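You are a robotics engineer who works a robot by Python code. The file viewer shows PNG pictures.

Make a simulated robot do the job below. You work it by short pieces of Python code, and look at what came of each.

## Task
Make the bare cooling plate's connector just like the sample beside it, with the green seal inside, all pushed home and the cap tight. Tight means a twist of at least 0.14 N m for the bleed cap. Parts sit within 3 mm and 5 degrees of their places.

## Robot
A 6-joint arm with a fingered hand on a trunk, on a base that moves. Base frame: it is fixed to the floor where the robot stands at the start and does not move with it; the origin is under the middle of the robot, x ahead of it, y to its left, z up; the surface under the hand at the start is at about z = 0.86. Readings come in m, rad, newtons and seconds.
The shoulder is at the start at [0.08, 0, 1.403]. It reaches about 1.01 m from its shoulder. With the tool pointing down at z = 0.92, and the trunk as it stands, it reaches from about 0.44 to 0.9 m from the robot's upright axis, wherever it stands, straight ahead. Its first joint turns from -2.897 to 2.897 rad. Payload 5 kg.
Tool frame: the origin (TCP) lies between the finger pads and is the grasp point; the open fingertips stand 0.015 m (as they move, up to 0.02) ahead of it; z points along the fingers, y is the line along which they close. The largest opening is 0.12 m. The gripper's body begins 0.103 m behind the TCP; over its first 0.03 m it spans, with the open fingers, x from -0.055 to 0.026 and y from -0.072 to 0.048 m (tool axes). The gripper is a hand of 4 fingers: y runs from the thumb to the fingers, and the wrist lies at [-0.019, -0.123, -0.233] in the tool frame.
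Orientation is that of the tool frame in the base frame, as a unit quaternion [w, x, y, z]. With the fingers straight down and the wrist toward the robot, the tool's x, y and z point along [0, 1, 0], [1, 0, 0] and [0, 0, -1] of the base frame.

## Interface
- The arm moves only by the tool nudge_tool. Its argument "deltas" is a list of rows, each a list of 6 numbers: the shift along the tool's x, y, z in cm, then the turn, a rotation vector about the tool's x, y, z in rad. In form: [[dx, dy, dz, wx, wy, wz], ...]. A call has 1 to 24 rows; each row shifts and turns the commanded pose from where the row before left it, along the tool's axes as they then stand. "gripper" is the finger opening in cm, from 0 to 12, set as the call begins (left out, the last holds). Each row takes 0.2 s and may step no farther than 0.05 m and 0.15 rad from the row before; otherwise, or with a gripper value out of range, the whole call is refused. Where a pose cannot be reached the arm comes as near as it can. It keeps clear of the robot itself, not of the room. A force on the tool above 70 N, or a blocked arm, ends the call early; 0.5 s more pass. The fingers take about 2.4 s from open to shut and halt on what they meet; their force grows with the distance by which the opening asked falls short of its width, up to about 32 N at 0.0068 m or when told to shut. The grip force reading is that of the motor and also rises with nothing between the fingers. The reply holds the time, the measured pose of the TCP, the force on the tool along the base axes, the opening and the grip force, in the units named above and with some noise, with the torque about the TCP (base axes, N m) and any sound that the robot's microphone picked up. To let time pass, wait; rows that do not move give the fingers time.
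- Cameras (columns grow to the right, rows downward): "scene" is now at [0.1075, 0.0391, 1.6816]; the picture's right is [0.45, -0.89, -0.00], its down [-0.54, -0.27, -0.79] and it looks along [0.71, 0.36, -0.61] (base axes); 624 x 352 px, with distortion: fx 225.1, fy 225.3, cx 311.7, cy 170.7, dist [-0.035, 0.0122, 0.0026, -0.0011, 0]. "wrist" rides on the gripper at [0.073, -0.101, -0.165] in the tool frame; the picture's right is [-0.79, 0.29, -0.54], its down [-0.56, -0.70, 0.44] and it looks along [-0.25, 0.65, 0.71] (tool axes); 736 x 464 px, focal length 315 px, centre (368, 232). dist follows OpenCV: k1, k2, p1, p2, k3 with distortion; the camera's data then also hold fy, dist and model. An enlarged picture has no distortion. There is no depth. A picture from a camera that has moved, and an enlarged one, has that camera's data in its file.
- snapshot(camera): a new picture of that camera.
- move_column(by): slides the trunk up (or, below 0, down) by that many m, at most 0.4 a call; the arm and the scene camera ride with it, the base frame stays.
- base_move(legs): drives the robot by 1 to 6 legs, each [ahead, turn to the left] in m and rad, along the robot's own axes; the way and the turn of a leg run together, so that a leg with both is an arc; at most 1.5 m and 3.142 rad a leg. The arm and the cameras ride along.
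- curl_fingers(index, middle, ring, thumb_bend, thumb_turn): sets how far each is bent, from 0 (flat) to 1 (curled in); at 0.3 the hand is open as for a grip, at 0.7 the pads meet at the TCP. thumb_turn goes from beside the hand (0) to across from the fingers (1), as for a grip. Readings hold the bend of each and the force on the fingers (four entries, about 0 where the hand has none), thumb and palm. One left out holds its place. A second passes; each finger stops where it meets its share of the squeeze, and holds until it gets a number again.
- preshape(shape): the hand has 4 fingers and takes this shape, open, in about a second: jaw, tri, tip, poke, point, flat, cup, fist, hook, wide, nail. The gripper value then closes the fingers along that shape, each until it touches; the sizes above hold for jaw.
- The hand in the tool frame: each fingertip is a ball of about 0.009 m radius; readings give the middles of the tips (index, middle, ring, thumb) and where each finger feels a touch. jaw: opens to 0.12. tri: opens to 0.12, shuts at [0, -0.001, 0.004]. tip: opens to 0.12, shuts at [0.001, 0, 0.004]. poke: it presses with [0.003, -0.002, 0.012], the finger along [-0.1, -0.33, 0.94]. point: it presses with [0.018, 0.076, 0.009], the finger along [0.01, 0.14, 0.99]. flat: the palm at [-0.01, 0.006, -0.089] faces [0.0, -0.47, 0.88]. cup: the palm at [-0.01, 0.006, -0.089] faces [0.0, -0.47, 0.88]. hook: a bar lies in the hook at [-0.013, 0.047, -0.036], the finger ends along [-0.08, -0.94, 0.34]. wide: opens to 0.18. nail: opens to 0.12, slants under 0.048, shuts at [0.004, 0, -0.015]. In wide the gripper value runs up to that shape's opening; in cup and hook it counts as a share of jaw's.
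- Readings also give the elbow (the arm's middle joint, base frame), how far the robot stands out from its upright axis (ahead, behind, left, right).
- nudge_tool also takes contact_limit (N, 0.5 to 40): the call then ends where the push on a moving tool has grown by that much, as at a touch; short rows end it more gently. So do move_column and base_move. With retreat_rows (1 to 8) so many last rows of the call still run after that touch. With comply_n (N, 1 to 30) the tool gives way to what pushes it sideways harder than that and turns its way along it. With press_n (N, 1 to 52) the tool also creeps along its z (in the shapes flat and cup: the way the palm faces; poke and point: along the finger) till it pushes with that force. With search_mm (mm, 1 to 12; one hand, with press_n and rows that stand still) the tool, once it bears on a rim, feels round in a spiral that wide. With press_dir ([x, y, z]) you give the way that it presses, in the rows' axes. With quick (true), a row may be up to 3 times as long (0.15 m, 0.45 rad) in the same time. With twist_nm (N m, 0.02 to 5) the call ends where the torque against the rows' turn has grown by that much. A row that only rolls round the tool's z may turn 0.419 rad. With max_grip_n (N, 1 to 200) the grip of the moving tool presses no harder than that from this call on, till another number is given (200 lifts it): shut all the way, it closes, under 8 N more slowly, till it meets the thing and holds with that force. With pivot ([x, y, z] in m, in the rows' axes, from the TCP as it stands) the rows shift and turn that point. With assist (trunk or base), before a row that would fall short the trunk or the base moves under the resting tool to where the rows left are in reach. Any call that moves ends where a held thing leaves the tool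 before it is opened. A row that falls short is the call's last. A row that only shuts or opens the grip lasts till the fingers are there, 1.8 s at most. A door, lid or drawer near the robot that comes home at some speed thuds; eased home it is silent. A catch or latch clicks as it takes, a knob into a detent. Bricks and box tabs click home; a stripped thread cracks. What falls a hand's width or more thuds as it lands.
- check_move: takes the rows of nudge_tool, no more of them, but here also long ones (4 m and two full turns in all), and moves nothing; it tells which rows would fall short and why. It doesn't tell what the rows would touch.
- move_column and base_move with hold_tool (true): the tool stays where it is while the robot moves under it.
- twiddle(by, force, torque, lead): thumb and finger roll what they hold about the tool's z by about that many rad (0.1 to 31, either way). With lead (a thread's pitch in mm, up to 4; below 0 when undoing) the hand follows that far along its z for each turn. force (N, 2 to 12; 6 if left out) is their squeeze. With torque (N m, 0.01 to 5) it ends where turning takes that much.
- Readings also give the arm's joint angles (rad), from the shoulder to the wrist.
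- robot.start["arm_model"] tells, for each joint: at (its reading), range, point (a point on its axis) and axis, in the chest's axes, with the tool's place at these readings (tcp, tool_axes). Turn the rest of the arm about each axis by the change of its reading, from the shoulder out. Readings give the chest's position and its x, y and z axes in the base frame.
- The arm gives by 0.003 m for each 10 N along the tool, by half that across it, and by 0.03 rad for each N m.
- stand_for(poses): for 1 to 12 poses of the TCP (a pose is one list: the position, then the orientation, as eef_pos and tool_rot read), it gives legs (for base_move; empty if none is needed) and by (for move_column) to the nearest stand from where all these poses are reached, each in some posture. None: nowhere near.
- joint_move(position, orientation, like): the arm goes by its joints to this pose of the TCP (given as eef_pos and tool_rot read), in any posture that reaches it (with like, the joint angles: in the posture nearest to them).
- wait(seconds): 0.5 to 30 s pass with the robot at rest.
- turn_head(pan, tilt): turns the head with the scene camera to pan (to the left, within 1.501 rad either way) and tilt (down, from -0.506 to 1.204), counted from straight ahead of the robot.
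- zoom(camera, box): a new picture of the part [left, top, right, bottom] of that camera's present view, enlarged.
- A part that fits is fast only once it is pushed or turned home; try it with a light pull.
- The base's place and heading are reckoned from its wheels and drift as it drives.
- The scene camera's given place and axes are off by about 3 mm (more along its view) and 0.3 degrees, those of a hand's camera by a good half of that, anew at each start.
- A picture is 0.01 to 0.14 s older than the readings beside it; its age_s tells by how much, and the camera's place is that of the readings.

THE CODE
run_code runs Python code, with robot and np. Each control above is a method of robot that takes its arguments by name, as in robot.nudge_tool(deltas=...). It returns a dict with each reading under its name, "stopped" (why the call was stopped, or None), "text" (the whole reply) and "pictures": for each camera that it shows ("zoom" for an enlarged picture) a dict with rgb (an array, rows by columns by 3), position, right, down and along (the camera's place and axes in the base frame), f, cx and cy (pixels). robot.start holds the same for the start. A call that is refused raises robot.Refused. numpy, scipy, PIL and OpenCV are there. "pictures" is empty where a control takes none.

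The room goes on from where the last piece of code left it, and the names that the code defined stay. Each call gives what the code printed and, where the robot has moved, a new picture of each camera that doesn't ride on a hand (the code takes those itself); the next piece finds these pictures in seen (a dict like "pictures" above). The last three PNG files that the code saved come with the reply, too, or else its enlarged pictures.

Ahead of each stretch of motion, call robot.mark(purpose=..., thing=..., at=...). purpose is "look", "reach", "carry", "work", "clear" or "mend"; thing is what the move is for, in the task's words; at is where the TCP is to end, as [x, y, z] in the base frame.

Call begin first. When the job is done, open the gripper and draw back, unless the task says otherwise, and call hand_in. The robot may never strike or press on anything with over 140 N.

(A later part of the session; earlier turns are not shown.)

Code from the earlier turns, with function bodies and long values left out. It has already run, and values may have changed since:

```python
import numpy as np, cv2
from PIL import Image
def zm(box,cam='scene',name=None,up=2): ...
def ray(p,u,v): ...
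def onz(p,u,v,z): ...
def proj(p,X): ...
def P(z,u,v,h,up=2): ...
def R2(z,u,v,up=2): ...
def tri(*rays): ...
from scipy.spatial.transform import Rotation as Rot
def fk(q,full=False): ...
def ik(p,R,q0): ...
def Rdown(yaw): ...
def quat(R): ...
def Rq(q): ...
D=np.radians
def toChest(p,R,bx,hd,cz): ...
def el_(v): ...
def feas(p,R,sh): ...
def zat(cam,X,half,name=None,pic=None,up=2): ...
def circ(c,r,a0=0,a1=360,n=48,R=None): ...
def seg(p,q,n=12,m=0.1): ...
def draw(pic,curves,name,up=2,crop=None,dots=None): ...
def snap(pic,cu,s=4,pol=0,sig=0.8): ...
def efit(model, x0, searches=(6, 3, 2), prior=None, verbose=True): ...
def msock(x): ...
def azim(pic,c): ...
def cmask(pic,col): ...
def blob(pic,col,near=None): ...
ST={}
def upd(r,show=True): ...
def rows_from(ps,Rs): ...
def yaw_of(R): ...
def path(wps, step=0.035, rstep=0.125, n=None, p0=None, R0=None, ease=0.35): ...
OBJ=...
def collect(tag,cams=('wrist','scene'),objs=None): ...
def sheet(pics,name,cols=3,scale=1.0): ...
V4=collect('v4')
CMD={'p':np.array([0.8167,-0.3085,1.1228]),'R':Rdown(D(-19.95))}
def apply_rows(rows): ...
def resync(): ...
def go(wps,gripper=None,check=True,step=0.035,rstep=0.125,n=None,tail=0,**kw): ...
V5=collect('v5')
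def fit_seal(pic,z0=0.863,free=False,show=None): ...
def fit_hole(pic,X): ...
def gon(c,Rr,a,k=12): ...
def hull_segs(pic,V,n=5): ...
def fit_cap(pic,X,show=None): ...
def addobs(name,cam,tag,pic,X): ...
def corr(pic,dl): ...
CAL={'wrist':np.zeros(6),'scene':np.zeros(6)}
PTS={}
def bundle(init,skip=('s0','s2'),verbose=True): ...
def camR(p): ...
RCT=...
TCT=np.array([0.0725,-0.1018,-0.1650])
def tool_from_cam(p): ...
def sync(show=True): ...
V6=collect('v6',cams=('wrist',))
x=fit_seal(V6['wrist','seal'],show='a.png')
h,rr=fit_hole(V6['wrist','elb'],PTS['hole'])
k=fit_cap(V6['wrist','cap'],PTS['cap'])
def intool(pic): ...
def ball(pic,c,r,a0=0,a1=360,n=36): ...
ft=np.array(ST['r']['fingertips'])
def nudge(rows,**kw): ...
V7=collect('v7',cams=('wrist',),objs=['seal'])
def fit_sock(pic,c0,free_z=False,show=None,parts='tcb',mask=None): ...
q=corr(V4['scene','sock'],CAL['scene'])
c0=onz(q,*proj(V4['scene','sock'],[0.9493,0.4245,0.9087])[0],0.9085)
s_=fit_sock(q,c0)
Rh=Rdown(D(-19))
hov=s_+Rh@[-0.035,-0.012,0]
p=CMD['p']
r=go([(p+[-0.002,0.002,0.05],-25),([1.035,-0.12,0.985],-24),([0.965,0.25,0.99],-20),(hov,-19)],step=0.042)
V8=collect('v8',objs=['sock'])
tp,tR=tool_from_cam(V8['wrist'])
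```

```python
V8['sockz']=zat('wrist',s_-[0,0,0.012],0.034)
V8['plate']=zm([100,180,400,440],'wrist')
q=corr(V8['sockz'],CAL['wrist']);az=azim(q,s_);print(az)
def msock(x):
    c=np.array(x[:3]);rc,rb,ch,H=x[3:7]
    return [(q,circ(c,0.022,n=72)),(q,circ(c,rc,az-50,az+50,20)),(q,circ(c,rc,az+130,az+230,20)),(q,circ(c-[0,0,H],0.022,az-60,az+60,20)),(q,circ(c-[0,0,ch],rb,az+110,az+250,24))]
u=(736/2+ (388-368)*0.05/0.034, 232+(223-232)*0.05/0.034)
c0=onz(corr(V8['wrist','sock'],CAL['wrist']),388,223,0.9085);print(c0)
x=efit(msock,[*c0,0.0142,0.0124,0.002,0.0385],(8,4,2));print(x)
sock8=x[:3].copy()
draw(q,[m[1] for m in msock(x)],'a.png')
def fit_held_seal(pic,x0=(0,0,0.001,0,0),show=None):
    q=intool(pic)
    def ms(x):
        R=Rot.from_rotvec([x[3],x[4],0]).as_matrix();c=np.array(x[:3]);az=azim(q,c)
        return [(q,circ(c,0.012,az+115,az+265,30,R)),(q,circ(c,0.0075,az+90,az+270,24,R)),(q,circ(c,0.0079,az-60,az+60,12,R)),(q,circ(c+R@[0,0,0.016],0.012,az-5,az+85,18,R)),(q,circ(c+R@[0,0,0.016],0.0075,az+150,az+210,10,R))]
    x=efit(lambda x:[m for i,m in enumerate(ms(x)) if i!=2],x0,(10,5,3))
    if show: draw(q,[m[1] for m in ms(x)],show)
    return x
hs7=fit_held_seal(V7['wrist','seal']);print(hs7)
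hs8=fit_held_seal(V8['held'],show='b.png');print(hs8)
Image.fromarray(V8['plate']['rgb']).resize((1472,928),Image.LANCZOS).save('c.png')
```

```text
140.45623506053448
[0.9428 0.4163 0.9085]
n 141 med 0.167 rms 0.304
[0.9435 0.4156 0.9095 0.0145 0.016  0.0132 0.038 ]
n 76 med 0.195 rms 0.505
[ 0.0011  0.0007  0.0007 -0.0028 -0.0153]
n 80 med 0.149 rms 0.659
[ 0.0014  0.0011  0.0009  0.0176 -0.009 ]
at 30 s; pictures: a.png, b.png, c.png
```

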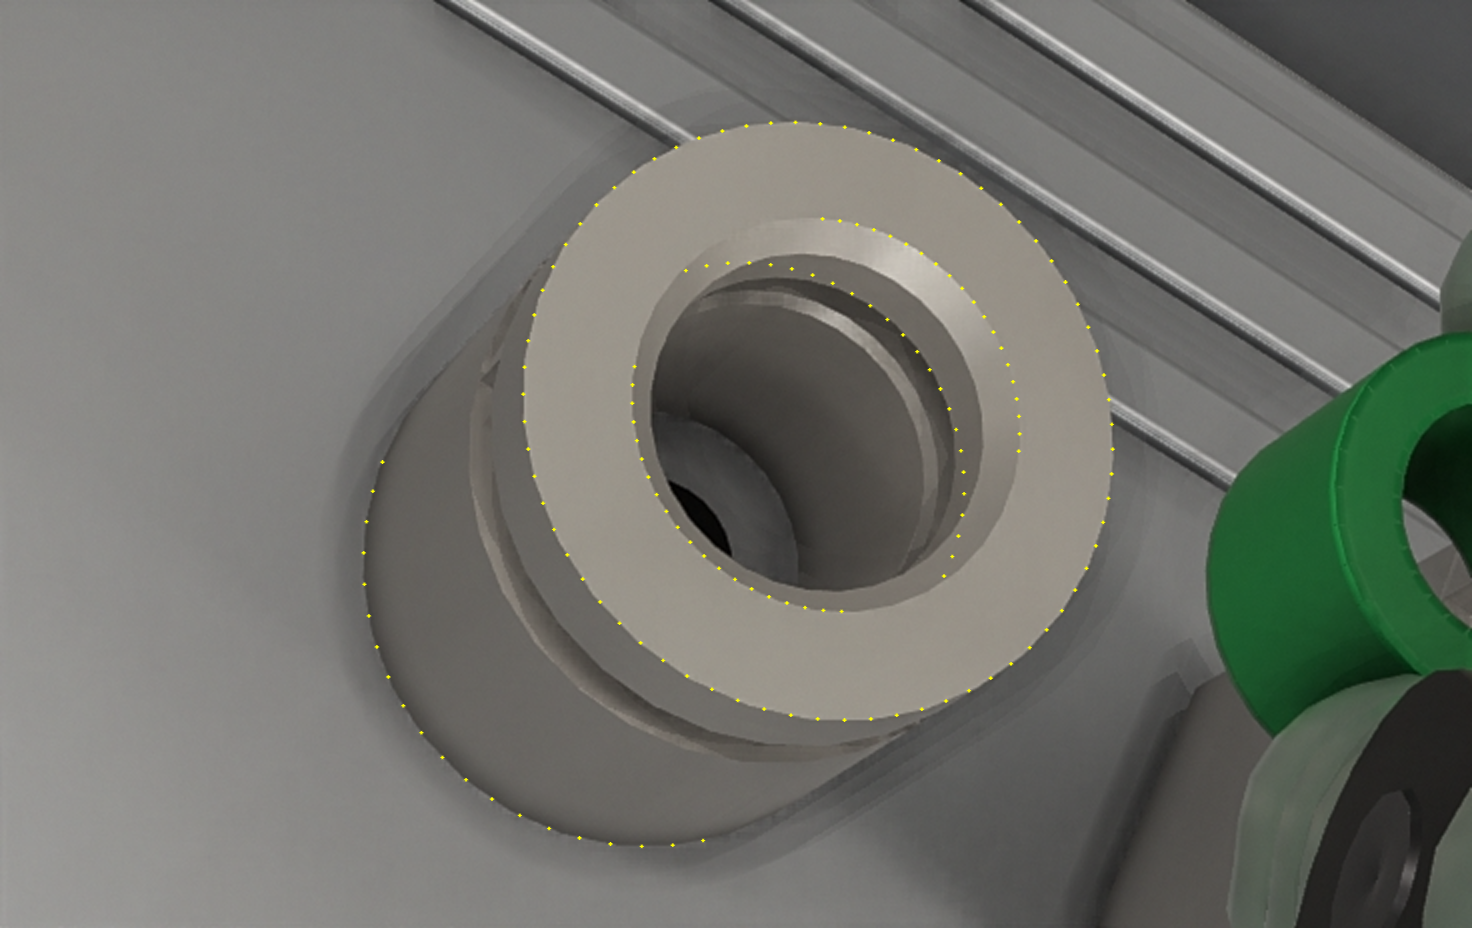

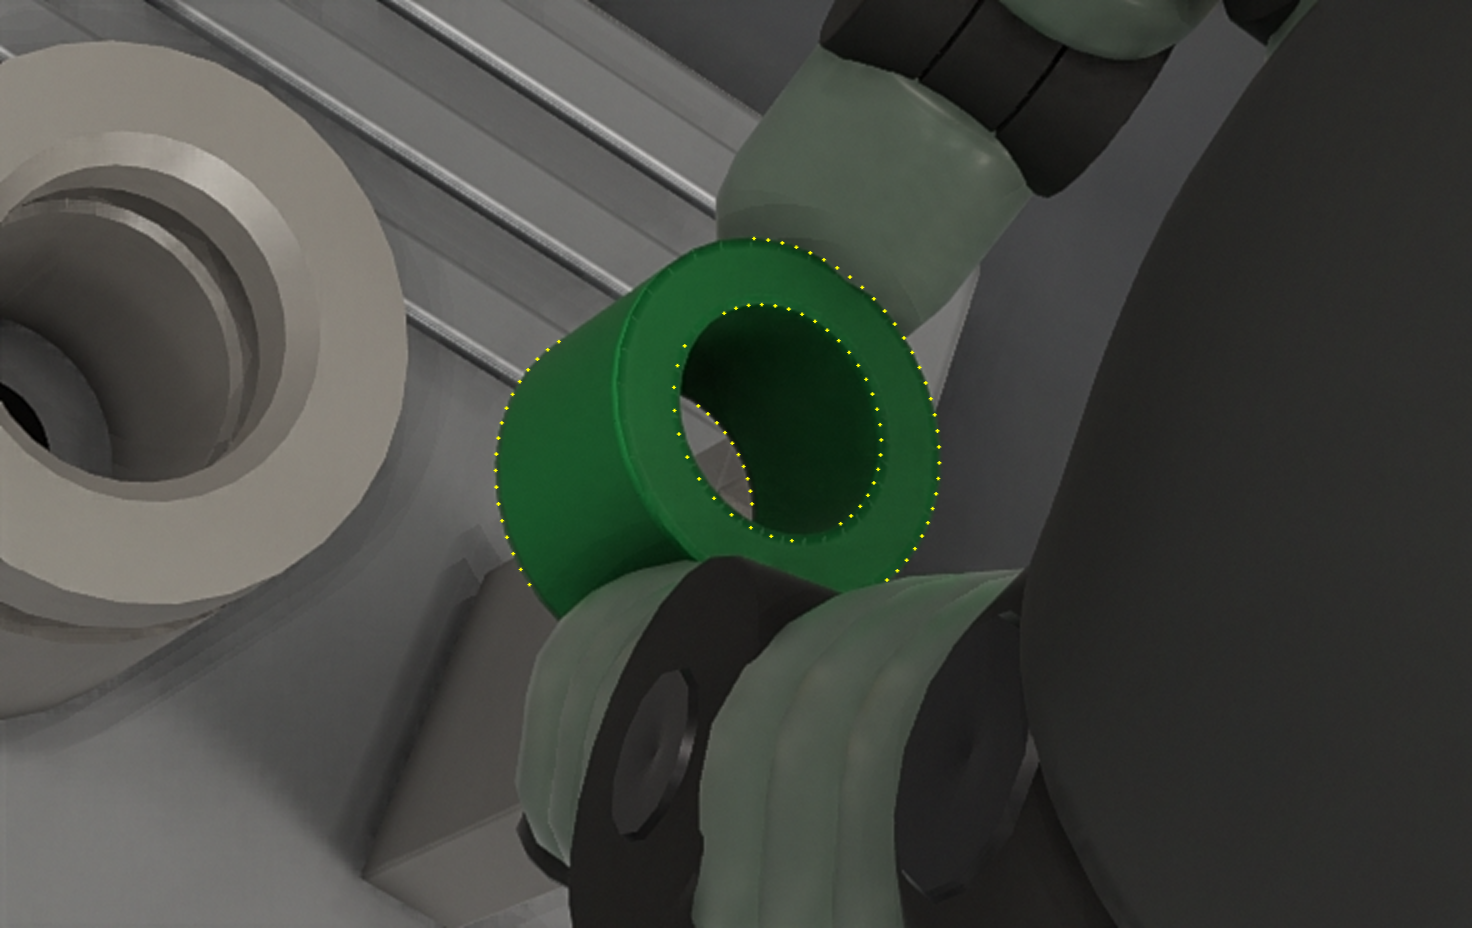

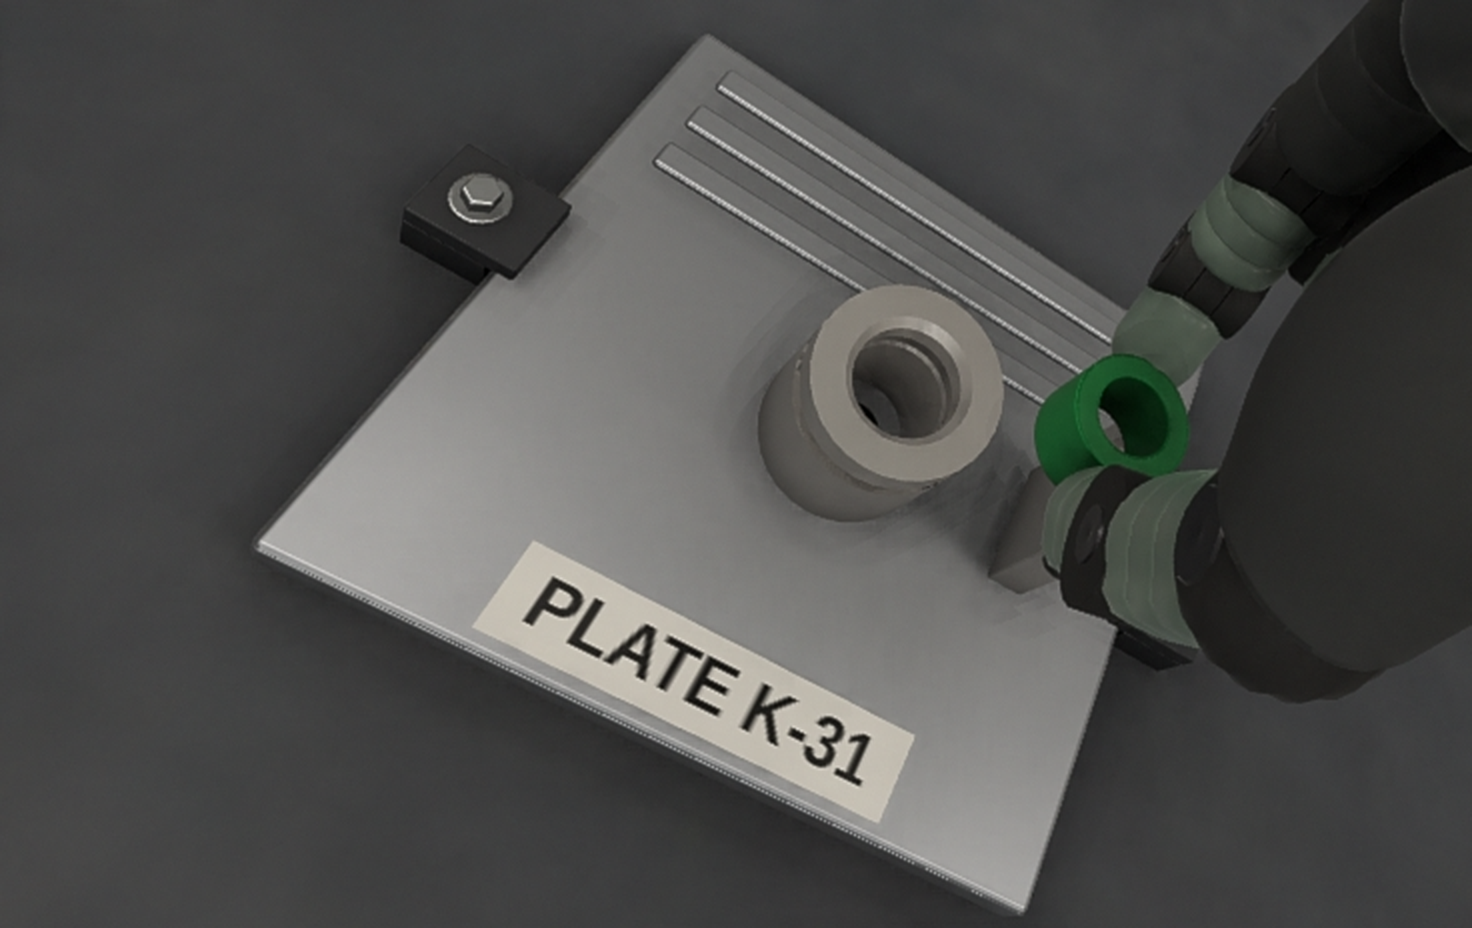

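```python
q=corr(V8['sockz'],CAL['wrist'])
def on_cyl(pic,u,v,c,r,far=False):
    o,d=R2(pic,u,v);oo=o[:2]-c[:2];A_=d[:2]@d[:2];B_=2*oo@d[:2];C_=oo@oo-r*r
    t=(-B_+(1 if far else -1)*np.sqrt(B_*B_-4*A_*C_))/(2*A_);X=o+t*d
    return X
def m2(x):
    return [(q,circ(sock8-[0,0,x[1]],x[0],az+120,az+240,24)),(q,circ(sock8-[0,0,x[1]],x[0],az-50,az+50,24))]
x=efit(m2,[0.0125,0.003],(4,2));print('bore r, chamfer depth',x)
rb=x[0]
for nm,uv in dict(chamfer_end=(935,305),slot_top=(905,330),slot_floor=(880,335),slot_floor2=(872,345),floor=(760,462)).items():
    X=on_cyl(q,*uv,sock8,rb,True);print(nm,(X[2]-sock8[2])*1000)
for nm,uv in dict(slot_top=(575,640),slot_bot=(568,648),ramp=(560,655)).items():
    X=on_cyl(q,*uv,sock8,0.022);print(nm,(X[2]-sock8[2])*1000,np.degrees(np.arctan2(*(X-sock8)[[1,0]])))
qp=corr(V8['plate'],CAL['wrist']);zp=sock8[2]-0.038
cs=[P(qp,*uv,zp) for uv in [(706,35),(256,545),(1024,912)]];ls=[P(qp,*uv,zp) for uv in [(533,541),(472,627),(880,823),(914,736)]]
for L in (cs,ls):
    for i in range(len(L)-1): d=L[i+1]-L[i];print(L[i],np.linalg.norm(d).round(4),np.degrees(np.arctan2(d[1],d[0])).round(2))
print('plate centre - socket',(cs[0]+cs[2])/2-sock8)
addobs('sock','wrist','v8',V8['sockz'],onz(V8['sockz'],*proj(q,sock8)[0],0.9095))
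vd=bundle(dict(PTS,sock=sock8))
```

```text
n 48 med 0.088 rms 0.141
bore r, chamfer depth [0.0125 0.002 ]
chamfer_end -1.0080995475441057
slot_top -6.553393133930108
slot_floor -9.61274308648652
slot_floor2 -11.51480880785316
floor -37.317054799696606
slot_top -6.897584890925956 142.3771584354462
slot_bot -8.59971873056853 142.68769040118778
ramp -10.330853858949386 142.7490330027591
[1.0407 0.4709 0.8715] 0.1477 160.91
[0.9011 0.5192 0.8715] 0.1674 -109.24
[0.9083 0.4758 0.8715] 0.0179 160.89
[0.8913 0.4817 0.8715] 0.0905 -109.13
[0.8617 0.3962 0.8715] 0.0177 -17.63
plate centre - socket [-0.0002  0.0005 -0.038 ]
cost 14.30295270048763 wrist [ 0.  -0.5 -0.4  0.3  0.4  2.8] scene [ 1.8  2.1  3.6 -2.9  3.7  2.7]
cap [ 1.0999 -0.1509  0.8716] [1.3 1.2 1.4]
hole [ 1.0091 -0.07    0.9263] [1.2 1.2 1.3]
seal [ 1.065  -0.1868  0.8797] [1.3 1.2 1.4]
sock [0.9429 0.4161 0.9102] [1.7 1.5 2.7]
at 30 s; pictures: none, as the robot has not moved
```

```python
def fit_sock2(pic,c0,arcs=((0,360),),show=None,bottom=True,fixz=None,cham=True):
    q=corr(pic,CAL['wrist']);az=azim(q,c0)
    def ms(x):
        c=np.array([x[0],x[1],x[2] if fixz is None else fixz]);o=[(q,circ(c,0.022,az+a0,az+a1,max(6,int((a1-a0)/5)))) for a0,a1 in arcs]
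        if cham: o+=[(q,circ(c,0.0145,az+cham[0],az+cham[1],20))] if cham is not True else [(q,circ(c,0.0145,az-50,az+50,20)),(q,circ(c,0.0145,az+130,az+230,20))]
        if bottom: o+=[(q,circ(c-[0,0,0.038],0.022,az+bottom[0],az+bottom[1],20))] if bottom is not True else [(q,circ(c-[0,0,0.038],0.022,az-60,az+60,20))]
        return o
    x=efit(ms,list(c0[:3] if fixz is None else c0[:2]),(10,5,2))
    if show: draw(q,[m[1] for m in ms(x)],show)
    return np.r_[x,fixz][:3].astype(float)
SOCK=fit_sock2(V8['sockz'],sock8);print(SOCK)
hs=fit_held_seal(V8['held'],hs8);print(hs)
bot=hs[:3]+Rot.from_rotvec([hs[3],hs[4],0]).as_matrix()@[0,0,0.016];print('seal bottom in tool',bot)
tp,tR=tool_from_cam(V8['wrist']);CMD['p']=tp.copy();CMD['R']=tR.copy()
Rg=Rdown(D(-19.2));g=SOCK+[0,0,0.004]-Rg@bot;print(g)
robot.mark(purpose='carry',thing='green seal',at=list(g))
r=go([(g+[-0.002,-0.003,0.018],-19.2),(g,-19.2)],step=0.014)
sync()
V9={'wrist':robot.snapshot(camera='wrist')['pictures']['wrist']}
tp,tR=tool_from_cam(V9['wrist'])
V9['z']=zat('wrist',SOCK-[0,0,0.005],0.042)
V9['held']=zat('wrist',tp+tR@[0,0,0.008],0.03)
V9['s']=zat('scene',SOCK,0.04)
sheet([V9['z'],V9['s']],'a.png',2,1.2)
```

```text
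n 128 med 0.164 rms 0.237
[0.9433 0.4157 0.9095]
n 80 med 0.144 rms 0.657
[ 0.0014  0.0009  0.0009  0.0179 -0.0085]
seal bottom in tool [0.0013 0.0006 0.0169]
[0.9424 0.4147 0.9304]
t 31.5 p [0.9413, 0.414, 0.9291] yaw -19.22 z [ 0.004  0.005 -1.   ] F [-0.4, 0.7, 0.3] T [-0.03, -0.01, 0.0] w 0.0209 gf 3.5 ff [3.0, 0.0, 0.0, 0.0, 2.9, 0.1] stop None ['touch: [[0.0026, 0.0125, 0.0056], -, -, [0.0021, -0.0118, 0.0029]]', "joints allow a turn about the tool's z of: [0.698, -2.618]"]
cmd [0.9424 0.4147 0.9304] meas-cmd mm [-1.1 -0.7 -1.3]
camtool [0.9426 0.4149 0.9304] yaw -19.26 z [ 0.0028  0.0023 -1.    ] eef-camtool mm [-1.3 -0.9 -1.3] cmd-camtool [-0.2 -0.2  0. ]
at 31 s; pictures: scene, a.png
```

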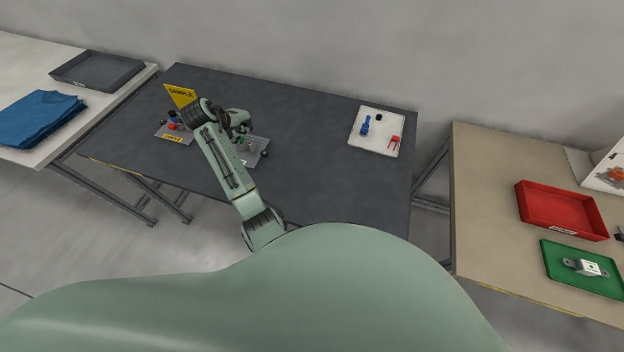

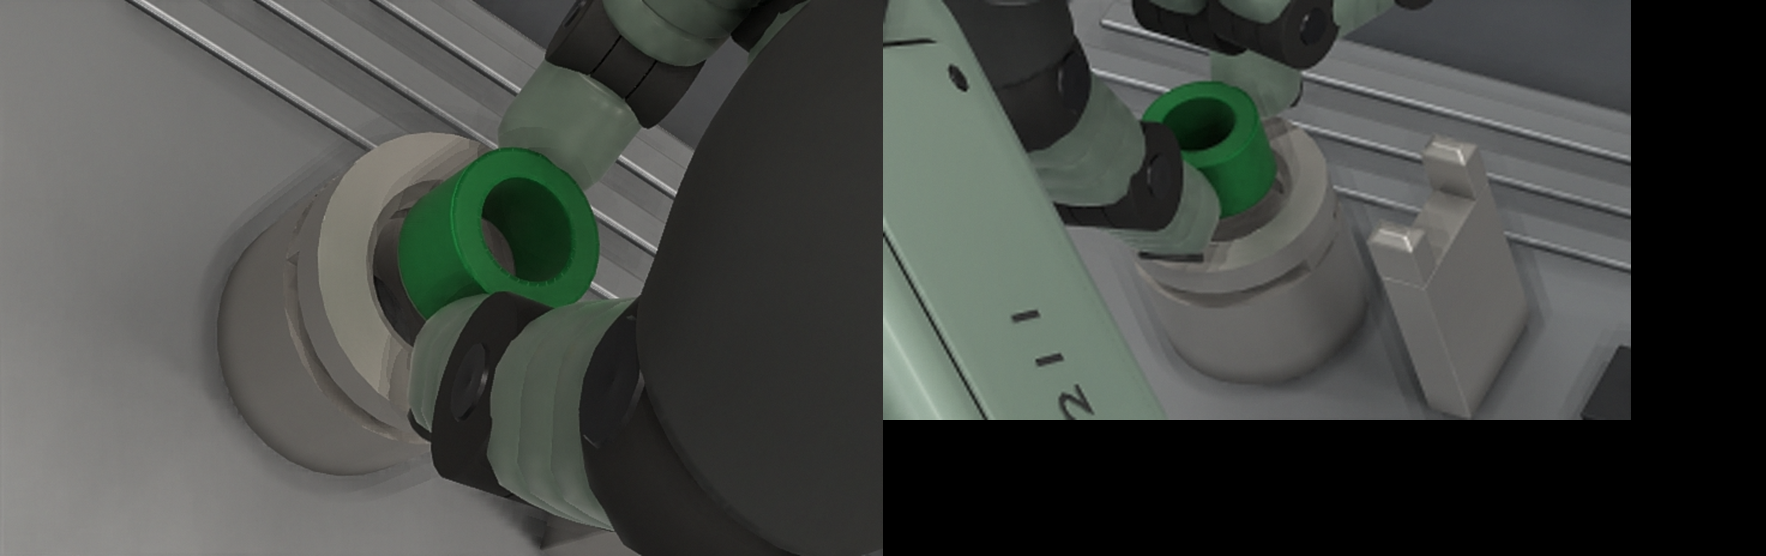

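```python
s9=fit_sock2(V9['z'],SOCK,arcs=((-130,45),),cham=(-80,10),show='a.png');print(s9)
s9f=fit_sock2(V9['z'],SOCK,arcs=((-130,45),),cham=(-80,10),fixz=SOCK[2]);print(s9f)
hs=fit_held_seal(V9['held'],hs);print(hs)
bot=hs[:3]+Rot.from_rotvec([hs[3],hs[4],0]).as_matrix()@[0,0,0.016]
bw=tp+tR@bot;print('seal bottom',bw,'minus socket mm',(1000*(bw-s9)).round(2),(1000*(bw-s9f)).round(2))
# scene view: socket and seal
qs=corr(V9['s'],CAL['scene']);az=azim(qs,SOCK)
ms=lambda x:[(qs,circ([x[0],x[1],SOCK[2]],0.022,az+10,az+130,24)),(qs,circ([x[0],x[1],SOCK[2]-0.038],0.022,az-50,az+70,24))]
xs=efit(ms,SOCK[:2],(8,4,2));print(xs)
Rs=tR@Rot.from_rotvec([hs[3],hs[4],0]).as_matrix();top=tp+tR@hs[:3]
m3=lambda x:[(qs,circ([x[0],x[1],top[2]],0.012,az+120,az+250,20)),(qs,circ([x[0],x[1],top[2]],0.0075,az+30,az+260,20)),(qs,circ(np.array([x[0],x[1],top[2]])+Rs@[0,0,0.016],0.012,az+10,az+80,10))]
xt=efit(m3,top[:2],(8,4,2));print('scene: seal top - socket',1000*(xt-xs),'wrist:',1000*(top-s9f)[:2])
draw(qs,[m[1] for m in ms(xs)+m3(xt)],'b.png')
```

```text
n 74 med 0.139 rms 0.31
[0.9428 0.4167 0.9103]
n 73 med 0.244 rms 0.35
[0.9431 0.4164 0.9095]
n 78 med 0.261 rms 0.665
[ 0.0016  0.0006  0.0006  0.0062 -0.0156]
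seal bottom [0.9435 0.416  0.9138] minus socket mm [ 0.7  -0.72  3.45] [ 0.42 -0.4   4.26]
n 38 med 0.266 rms 0.523
[0.9433 0.4167]
n 47 med 0.37 rms 0.609
scene: seal top - socket [ 0.2517 -0.6734] wrist: [ 0.5492 -0.2347]
at 31 s; pictures: a.png, b.png
```

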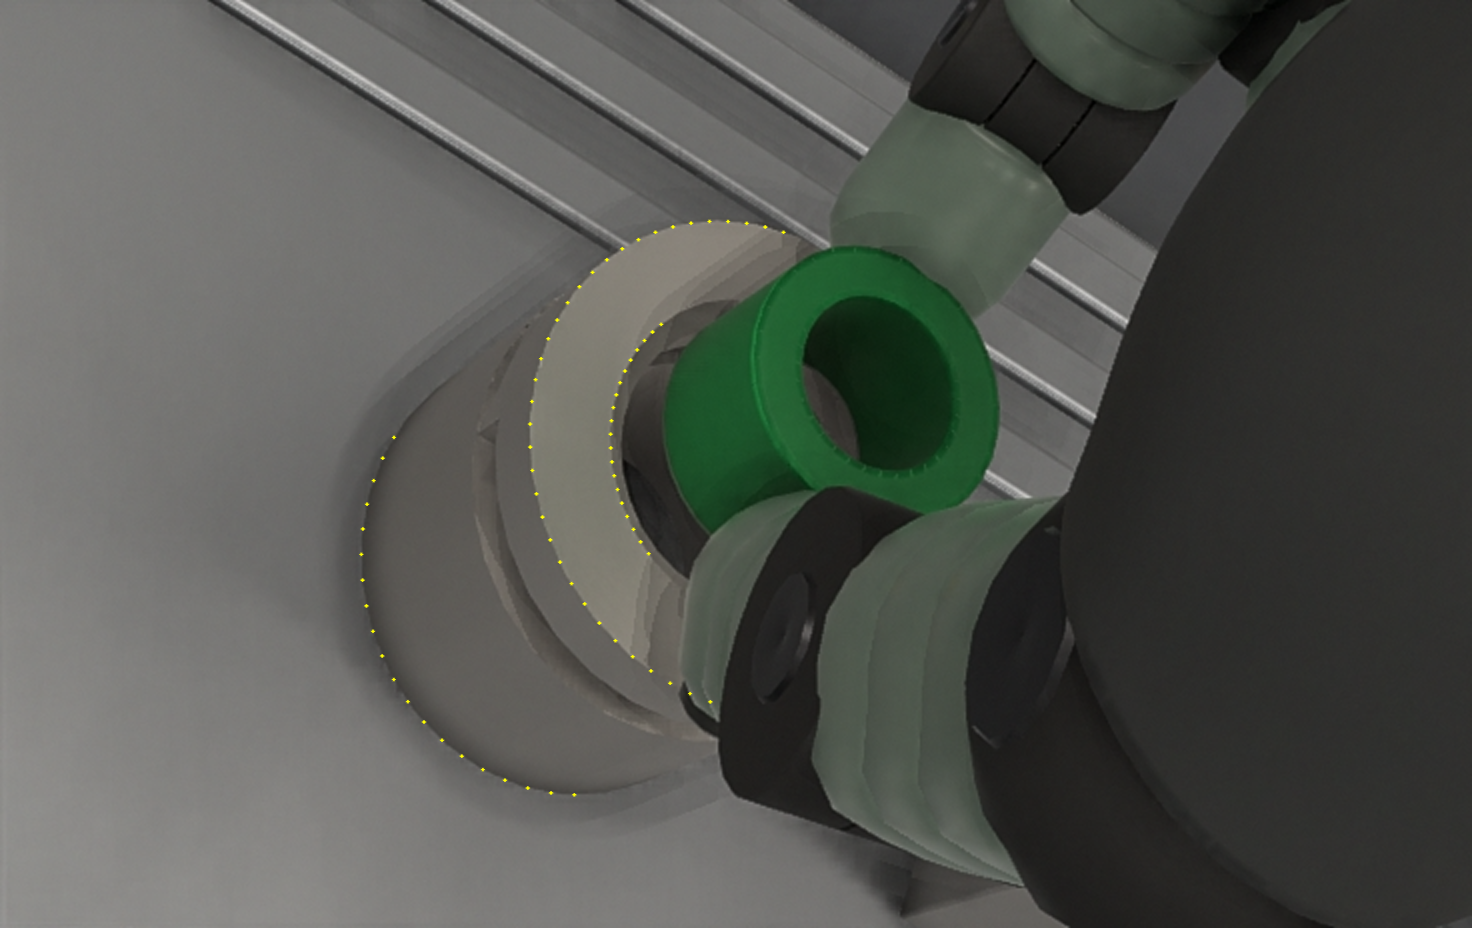

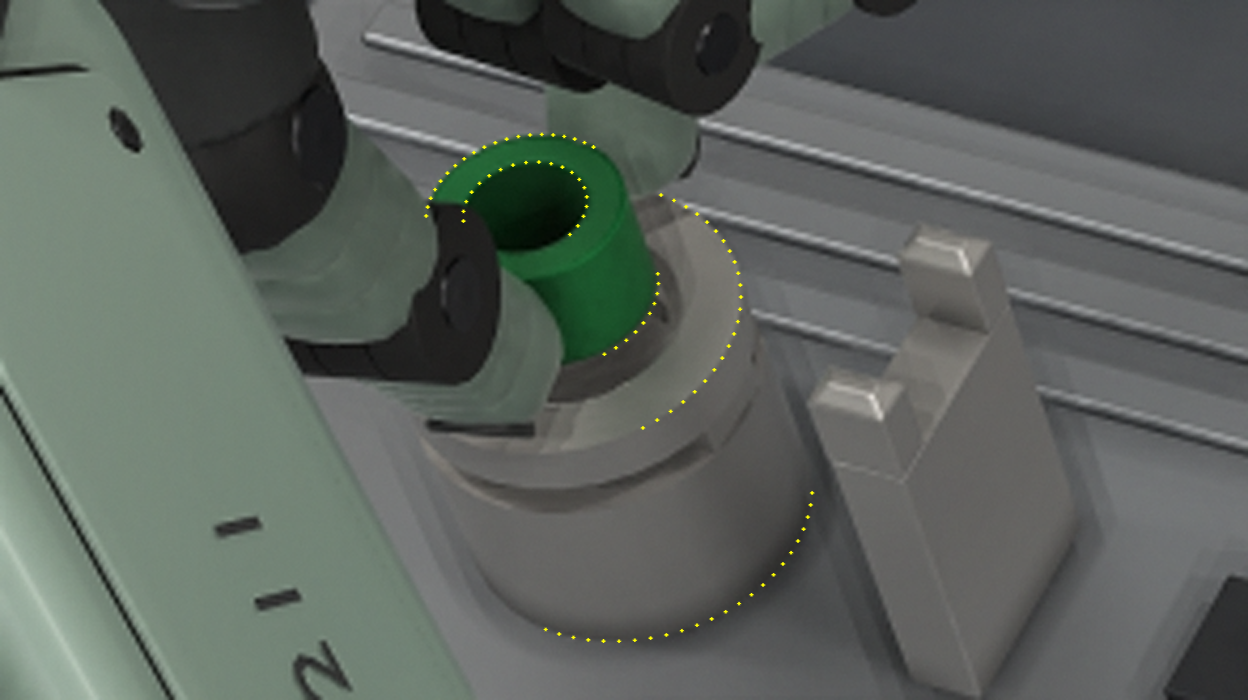

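```python
def brow(d,R=None):
    R=CMD['R'] if R is None else R
    return list(100*R.T@np.array(d))+[0,0,0]
robot.mark(purpose='carry',thing='green seal',at=[0.942,0.4153,0.922])
rows=[brow([-0.00045,0.0005,-0.002])]+[brow([0,0,-0.001])]*7
r=nudge(rows,contact_limit=2.5)
print(r['fingertips']);sync()
V10={'wrist':robot.snapshot(camera='wrist')['pictures']['wrist']}
tp,tR=tool_from_cam(V10['wrist'])
V10['z']=zat('wrist',SOCK-[0,0,0.005],0.042)
V10['s']=zat('scene',SOCK,0.04)
s10=fit_sock2(V10['z'],SOCK,arcs=((-120,35),),cham=(-80,0),fixz=SOCK[2]);print(s10)
hs=fit_held_seal(V10['z'],hs);print(hs)
bot=hs[:3]+Rot.from_rotvec([hs[3],hs[4],0]).as_matrix()@[0,0,0.016]
print('bottom - socket mm',(1000*(tp+tR@bot-s10)).round(2))
sheet([V10['z'],V10['s']],'a.png',2,1.2)
```

```text
t 33.2 p [0.9401, 0.4147, 0.9253] yaw -19.38 z [ 0.007 -0.003 -1.   ] F [0.2, -0.7, 1.9] T [-0.03, -0.04, 0.01] w 0.0208 gf 4.2 ff [4.5, 0.0, 0.0, 0.0, 3.3, 0.1] stop stopped in row 6: the force on the tool changed by as much as was asked; the commanded pose now lies on the row's line, as far along as the tool got ['touch: [[0.0033, 0.0142, 0.0078], -, -, [0.0013, -0.012, 0.0028]]', "joints allow a turn about the tool's z of: [0.698, -2.967]", "stopped in row 6: the force on the tool changed by as much as was asked; the commanded pose now lies on the row's line, as far along as the tool got"]
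[[0.0023, 0.0194, 0.0047], [-0.0117, -0.0038, -0.0652], [-0.0332, -0.007, -0.0734], [0.0002, -0.0205, 0.0034]]
camtool [0.9412 0.4147 0.9267] yaw -19.30 z [ 0.0074 -0.0019 -1.    ] eef-camtool mm [-1.1 -0.  -1.4] cmd-camtool [-1.1 -0.  -1.4]
n 67 med 0.342 rms 0.435
[0.9425 0.4161 0.9095]
n 80 med 0.15 rms 0.561
[ 0.0014  0.001   0.0012  0.0079 -0.0058]
bottom - socket mm [ 0.02 -0.48  0.02]
at 33 s; pictures: scene, a.png
```

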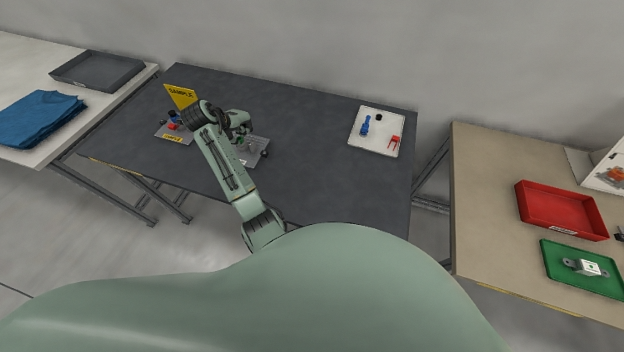

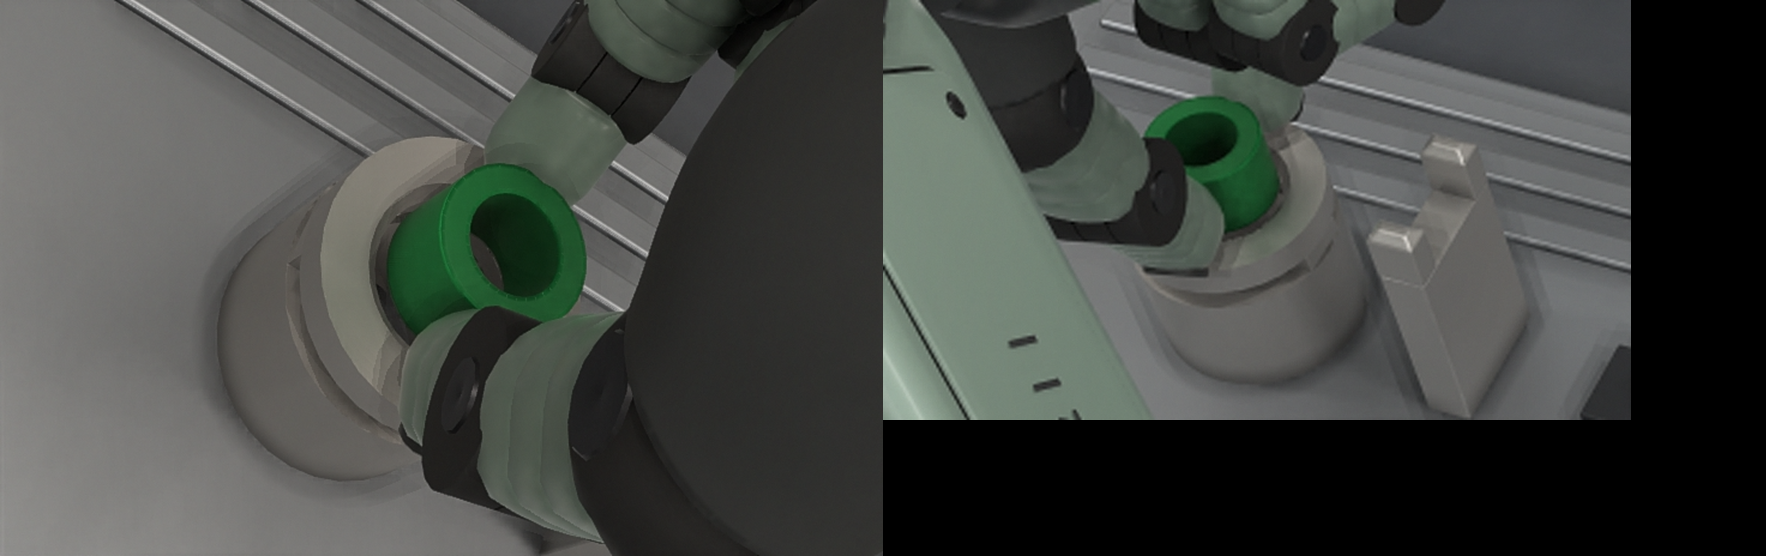

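```python
robot.mark(purpose='clear',thing='green seal',at=[0.941,0.415,0.928])
CMD['p']=tp.copy();CMD['R']=Rdown(D(-19.2))
r=nudge([[0,0,-0.05,0,0,0],[0,0,-0.1,0,0,0]],gripper=3.6)
print(r['fingertips']);sync()
V11={'wrist':robot.snapshot(camera='wrist')['pictures']['wrist']}
V11['z']=zat('wrist',SOCK-[0,0,0.005],0.042)
V11['s']=zat('scene',SOCK,0.04)
sheet([V11['z'],V11['s']],'a.png',2,1.2)
```

```text
t 35.1 p [0.9416, 0.4146, 0.9268] yaw -19.22 z [ 0.007 -0.003 -1.   ] F [0.3, -0.2, -0.4] T [0.03, 0.01, 0.01] w 0.0351 gf 0.1 ff [0.0, 0.1, 0.0, 0.0, 0.0, 0.0] stop None ["joints allow a turn about the tool's z of: [0.698, -2.618]"]
[[0.0006, 0.0271, 0.0045], [-0.0121, -0.0039, -0.0564], [-0.0329, -0.0085, -0.0655], [0.0004, -0.028, 0.0039]]
camtool [0.9415 0.4151 0.9277] yaw -19.36 z [ 0.0067 -0.0031 -1.    ] eef-camtool mm [ 0.1 -0.5 -0.9] cmd-camtool [-0.3 -0.4  0.5]
at 35 s; pictures: scene, a.png
```

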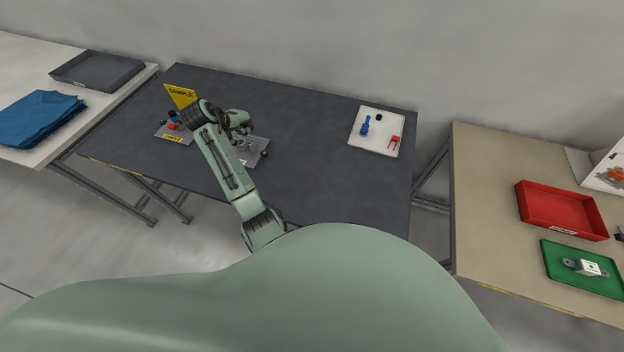

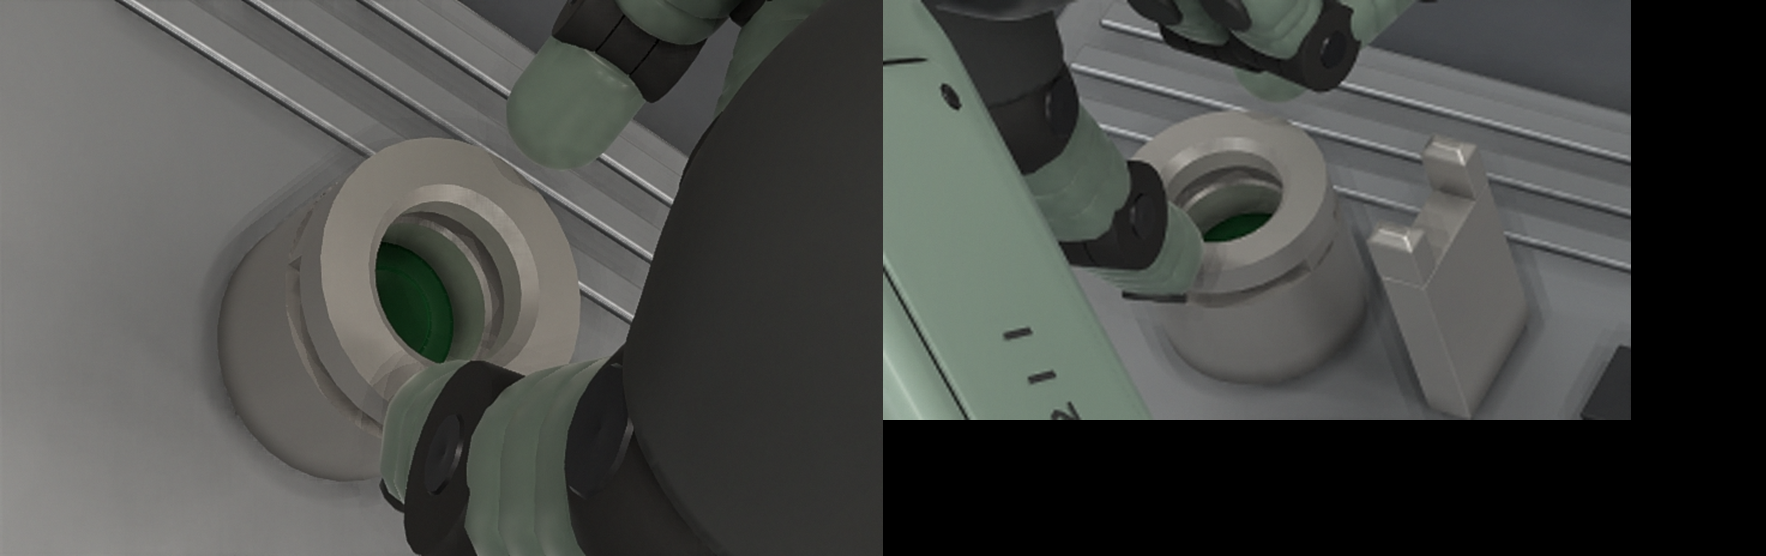

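```python
V11['zz']=zat('wrist',SOCK-[0,0,0.008],0.032)
s11=fit_sock2(V11['zz'],SOCK,arcs=((-180,40),(110,180)),cham=(-170,-10));print(s11)
q=corr(V11['zz'],CAL['wrist']);az=azim(q,s11)
best=[]
for d0 in (0.018,0.02,0.022,0.024):
    mm=lambda x:[(q,circ(s11-[0,0,x[0]],0.012,az+135,az+225,20))]
    x=efit(mm,[d0],(10,4,2));best.append(x[0])
print(best)
draw(q,[circ(s11-[0,0,best[1]],0.012),circ(s11-[0,0,best[1]],0.0077)],'a.png')
addobs('sock','wrist','v11',V11['zz'],onz(V11['zz'],*proj(q,s11)[0],s11[2]))
vd=bundle(dict(PTS))
# elbow pictures with trial model
def elbow_curves(top,hd,R=None,cw=0.014,ct=-0.010,cb=-0.033,fl=(-0.033,-0.037),fr=0.017,sz=-0.021,sl=0.066,sr=0.008):
    R=Rot.from_euler('z',hd).as_matrix() if R is None else R
    T_=lambda P_:np.array(top)+np.array(P_)@R.T
    o=[T_(circ([0,0,0],0.004,n=16)),T_(circ([0,0,-0.001],0.009,n=30)),T_(circ([0,0,fl[0]],fr)),T_(circ([0,0,fl[1]],fr))]
    for z in (ct,cb):
        sq=[[cw,cw,z],[cw,-cw,z],[-cw,-cw,z],[-cw,cw,z]]
        o+=[T_(seg(sq[i],sq[(i+1)%4],10,0)) for i in range(4)]
    Ry=Rot.from_euler('y',np.pi/2).as_matrix()
    o+=[T_(circ([sl,0,sz],sr+0.001,n=24,R=Ry)),T_(circ([cw,0,sz],sr,n=24,R=Ry))]
    return o
E4=corr(V4['wrist','elb'],CAL['wrist']+vd['wrist','v4']);E6=corr(V6['wrist','elb'],CAL['wrist']+vd['wrist','v6']);E5=corr(V5['wrist','elb'],CAL['wrist']+vd['wrist','v5'])
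draw(E4,elbow_curves(PTS['hole'],D(-21)),'b.png');draw(E6,elbow_curves(PTS['hole'],D(-21)),'c.png')
```

```text
n 91 med 0.166 rms 0.256
[0.9422 0.4162 0.91  ]
n 13 med 0.471 rms 0.696
n 20 med 0.532 rms 0.672
n 20 med 0.532 rms 0.672
n 20 med 0.532 rms 0.672
[np.float64(0.019251575658141513), np.float64(0.0217097250300555), np.float64(0.02170971728039146), np.float64(0.021709846080952465)]
cost 15.027780352317318 wrist [ 0.  -0.5 -0.4  0.3  0.4  2.6] scene [ 1.7  2.2  3.4 -3.   3.8  2.2]
cap [ 1.0999 -0.1509  0.8715] [1.3 1.2 1.4]
hole [ 1.0091 -0.0701  0.9262] [1.2 1.2 1.3]
seal [ 1.065  -0.1868  0.8797] [1.3 1.2 1.4]
sock [0.9426 0.4161 0.9101] [1.5 1.5 2.2]
at 35 s; pictures: a.png, b.png, c.png
```

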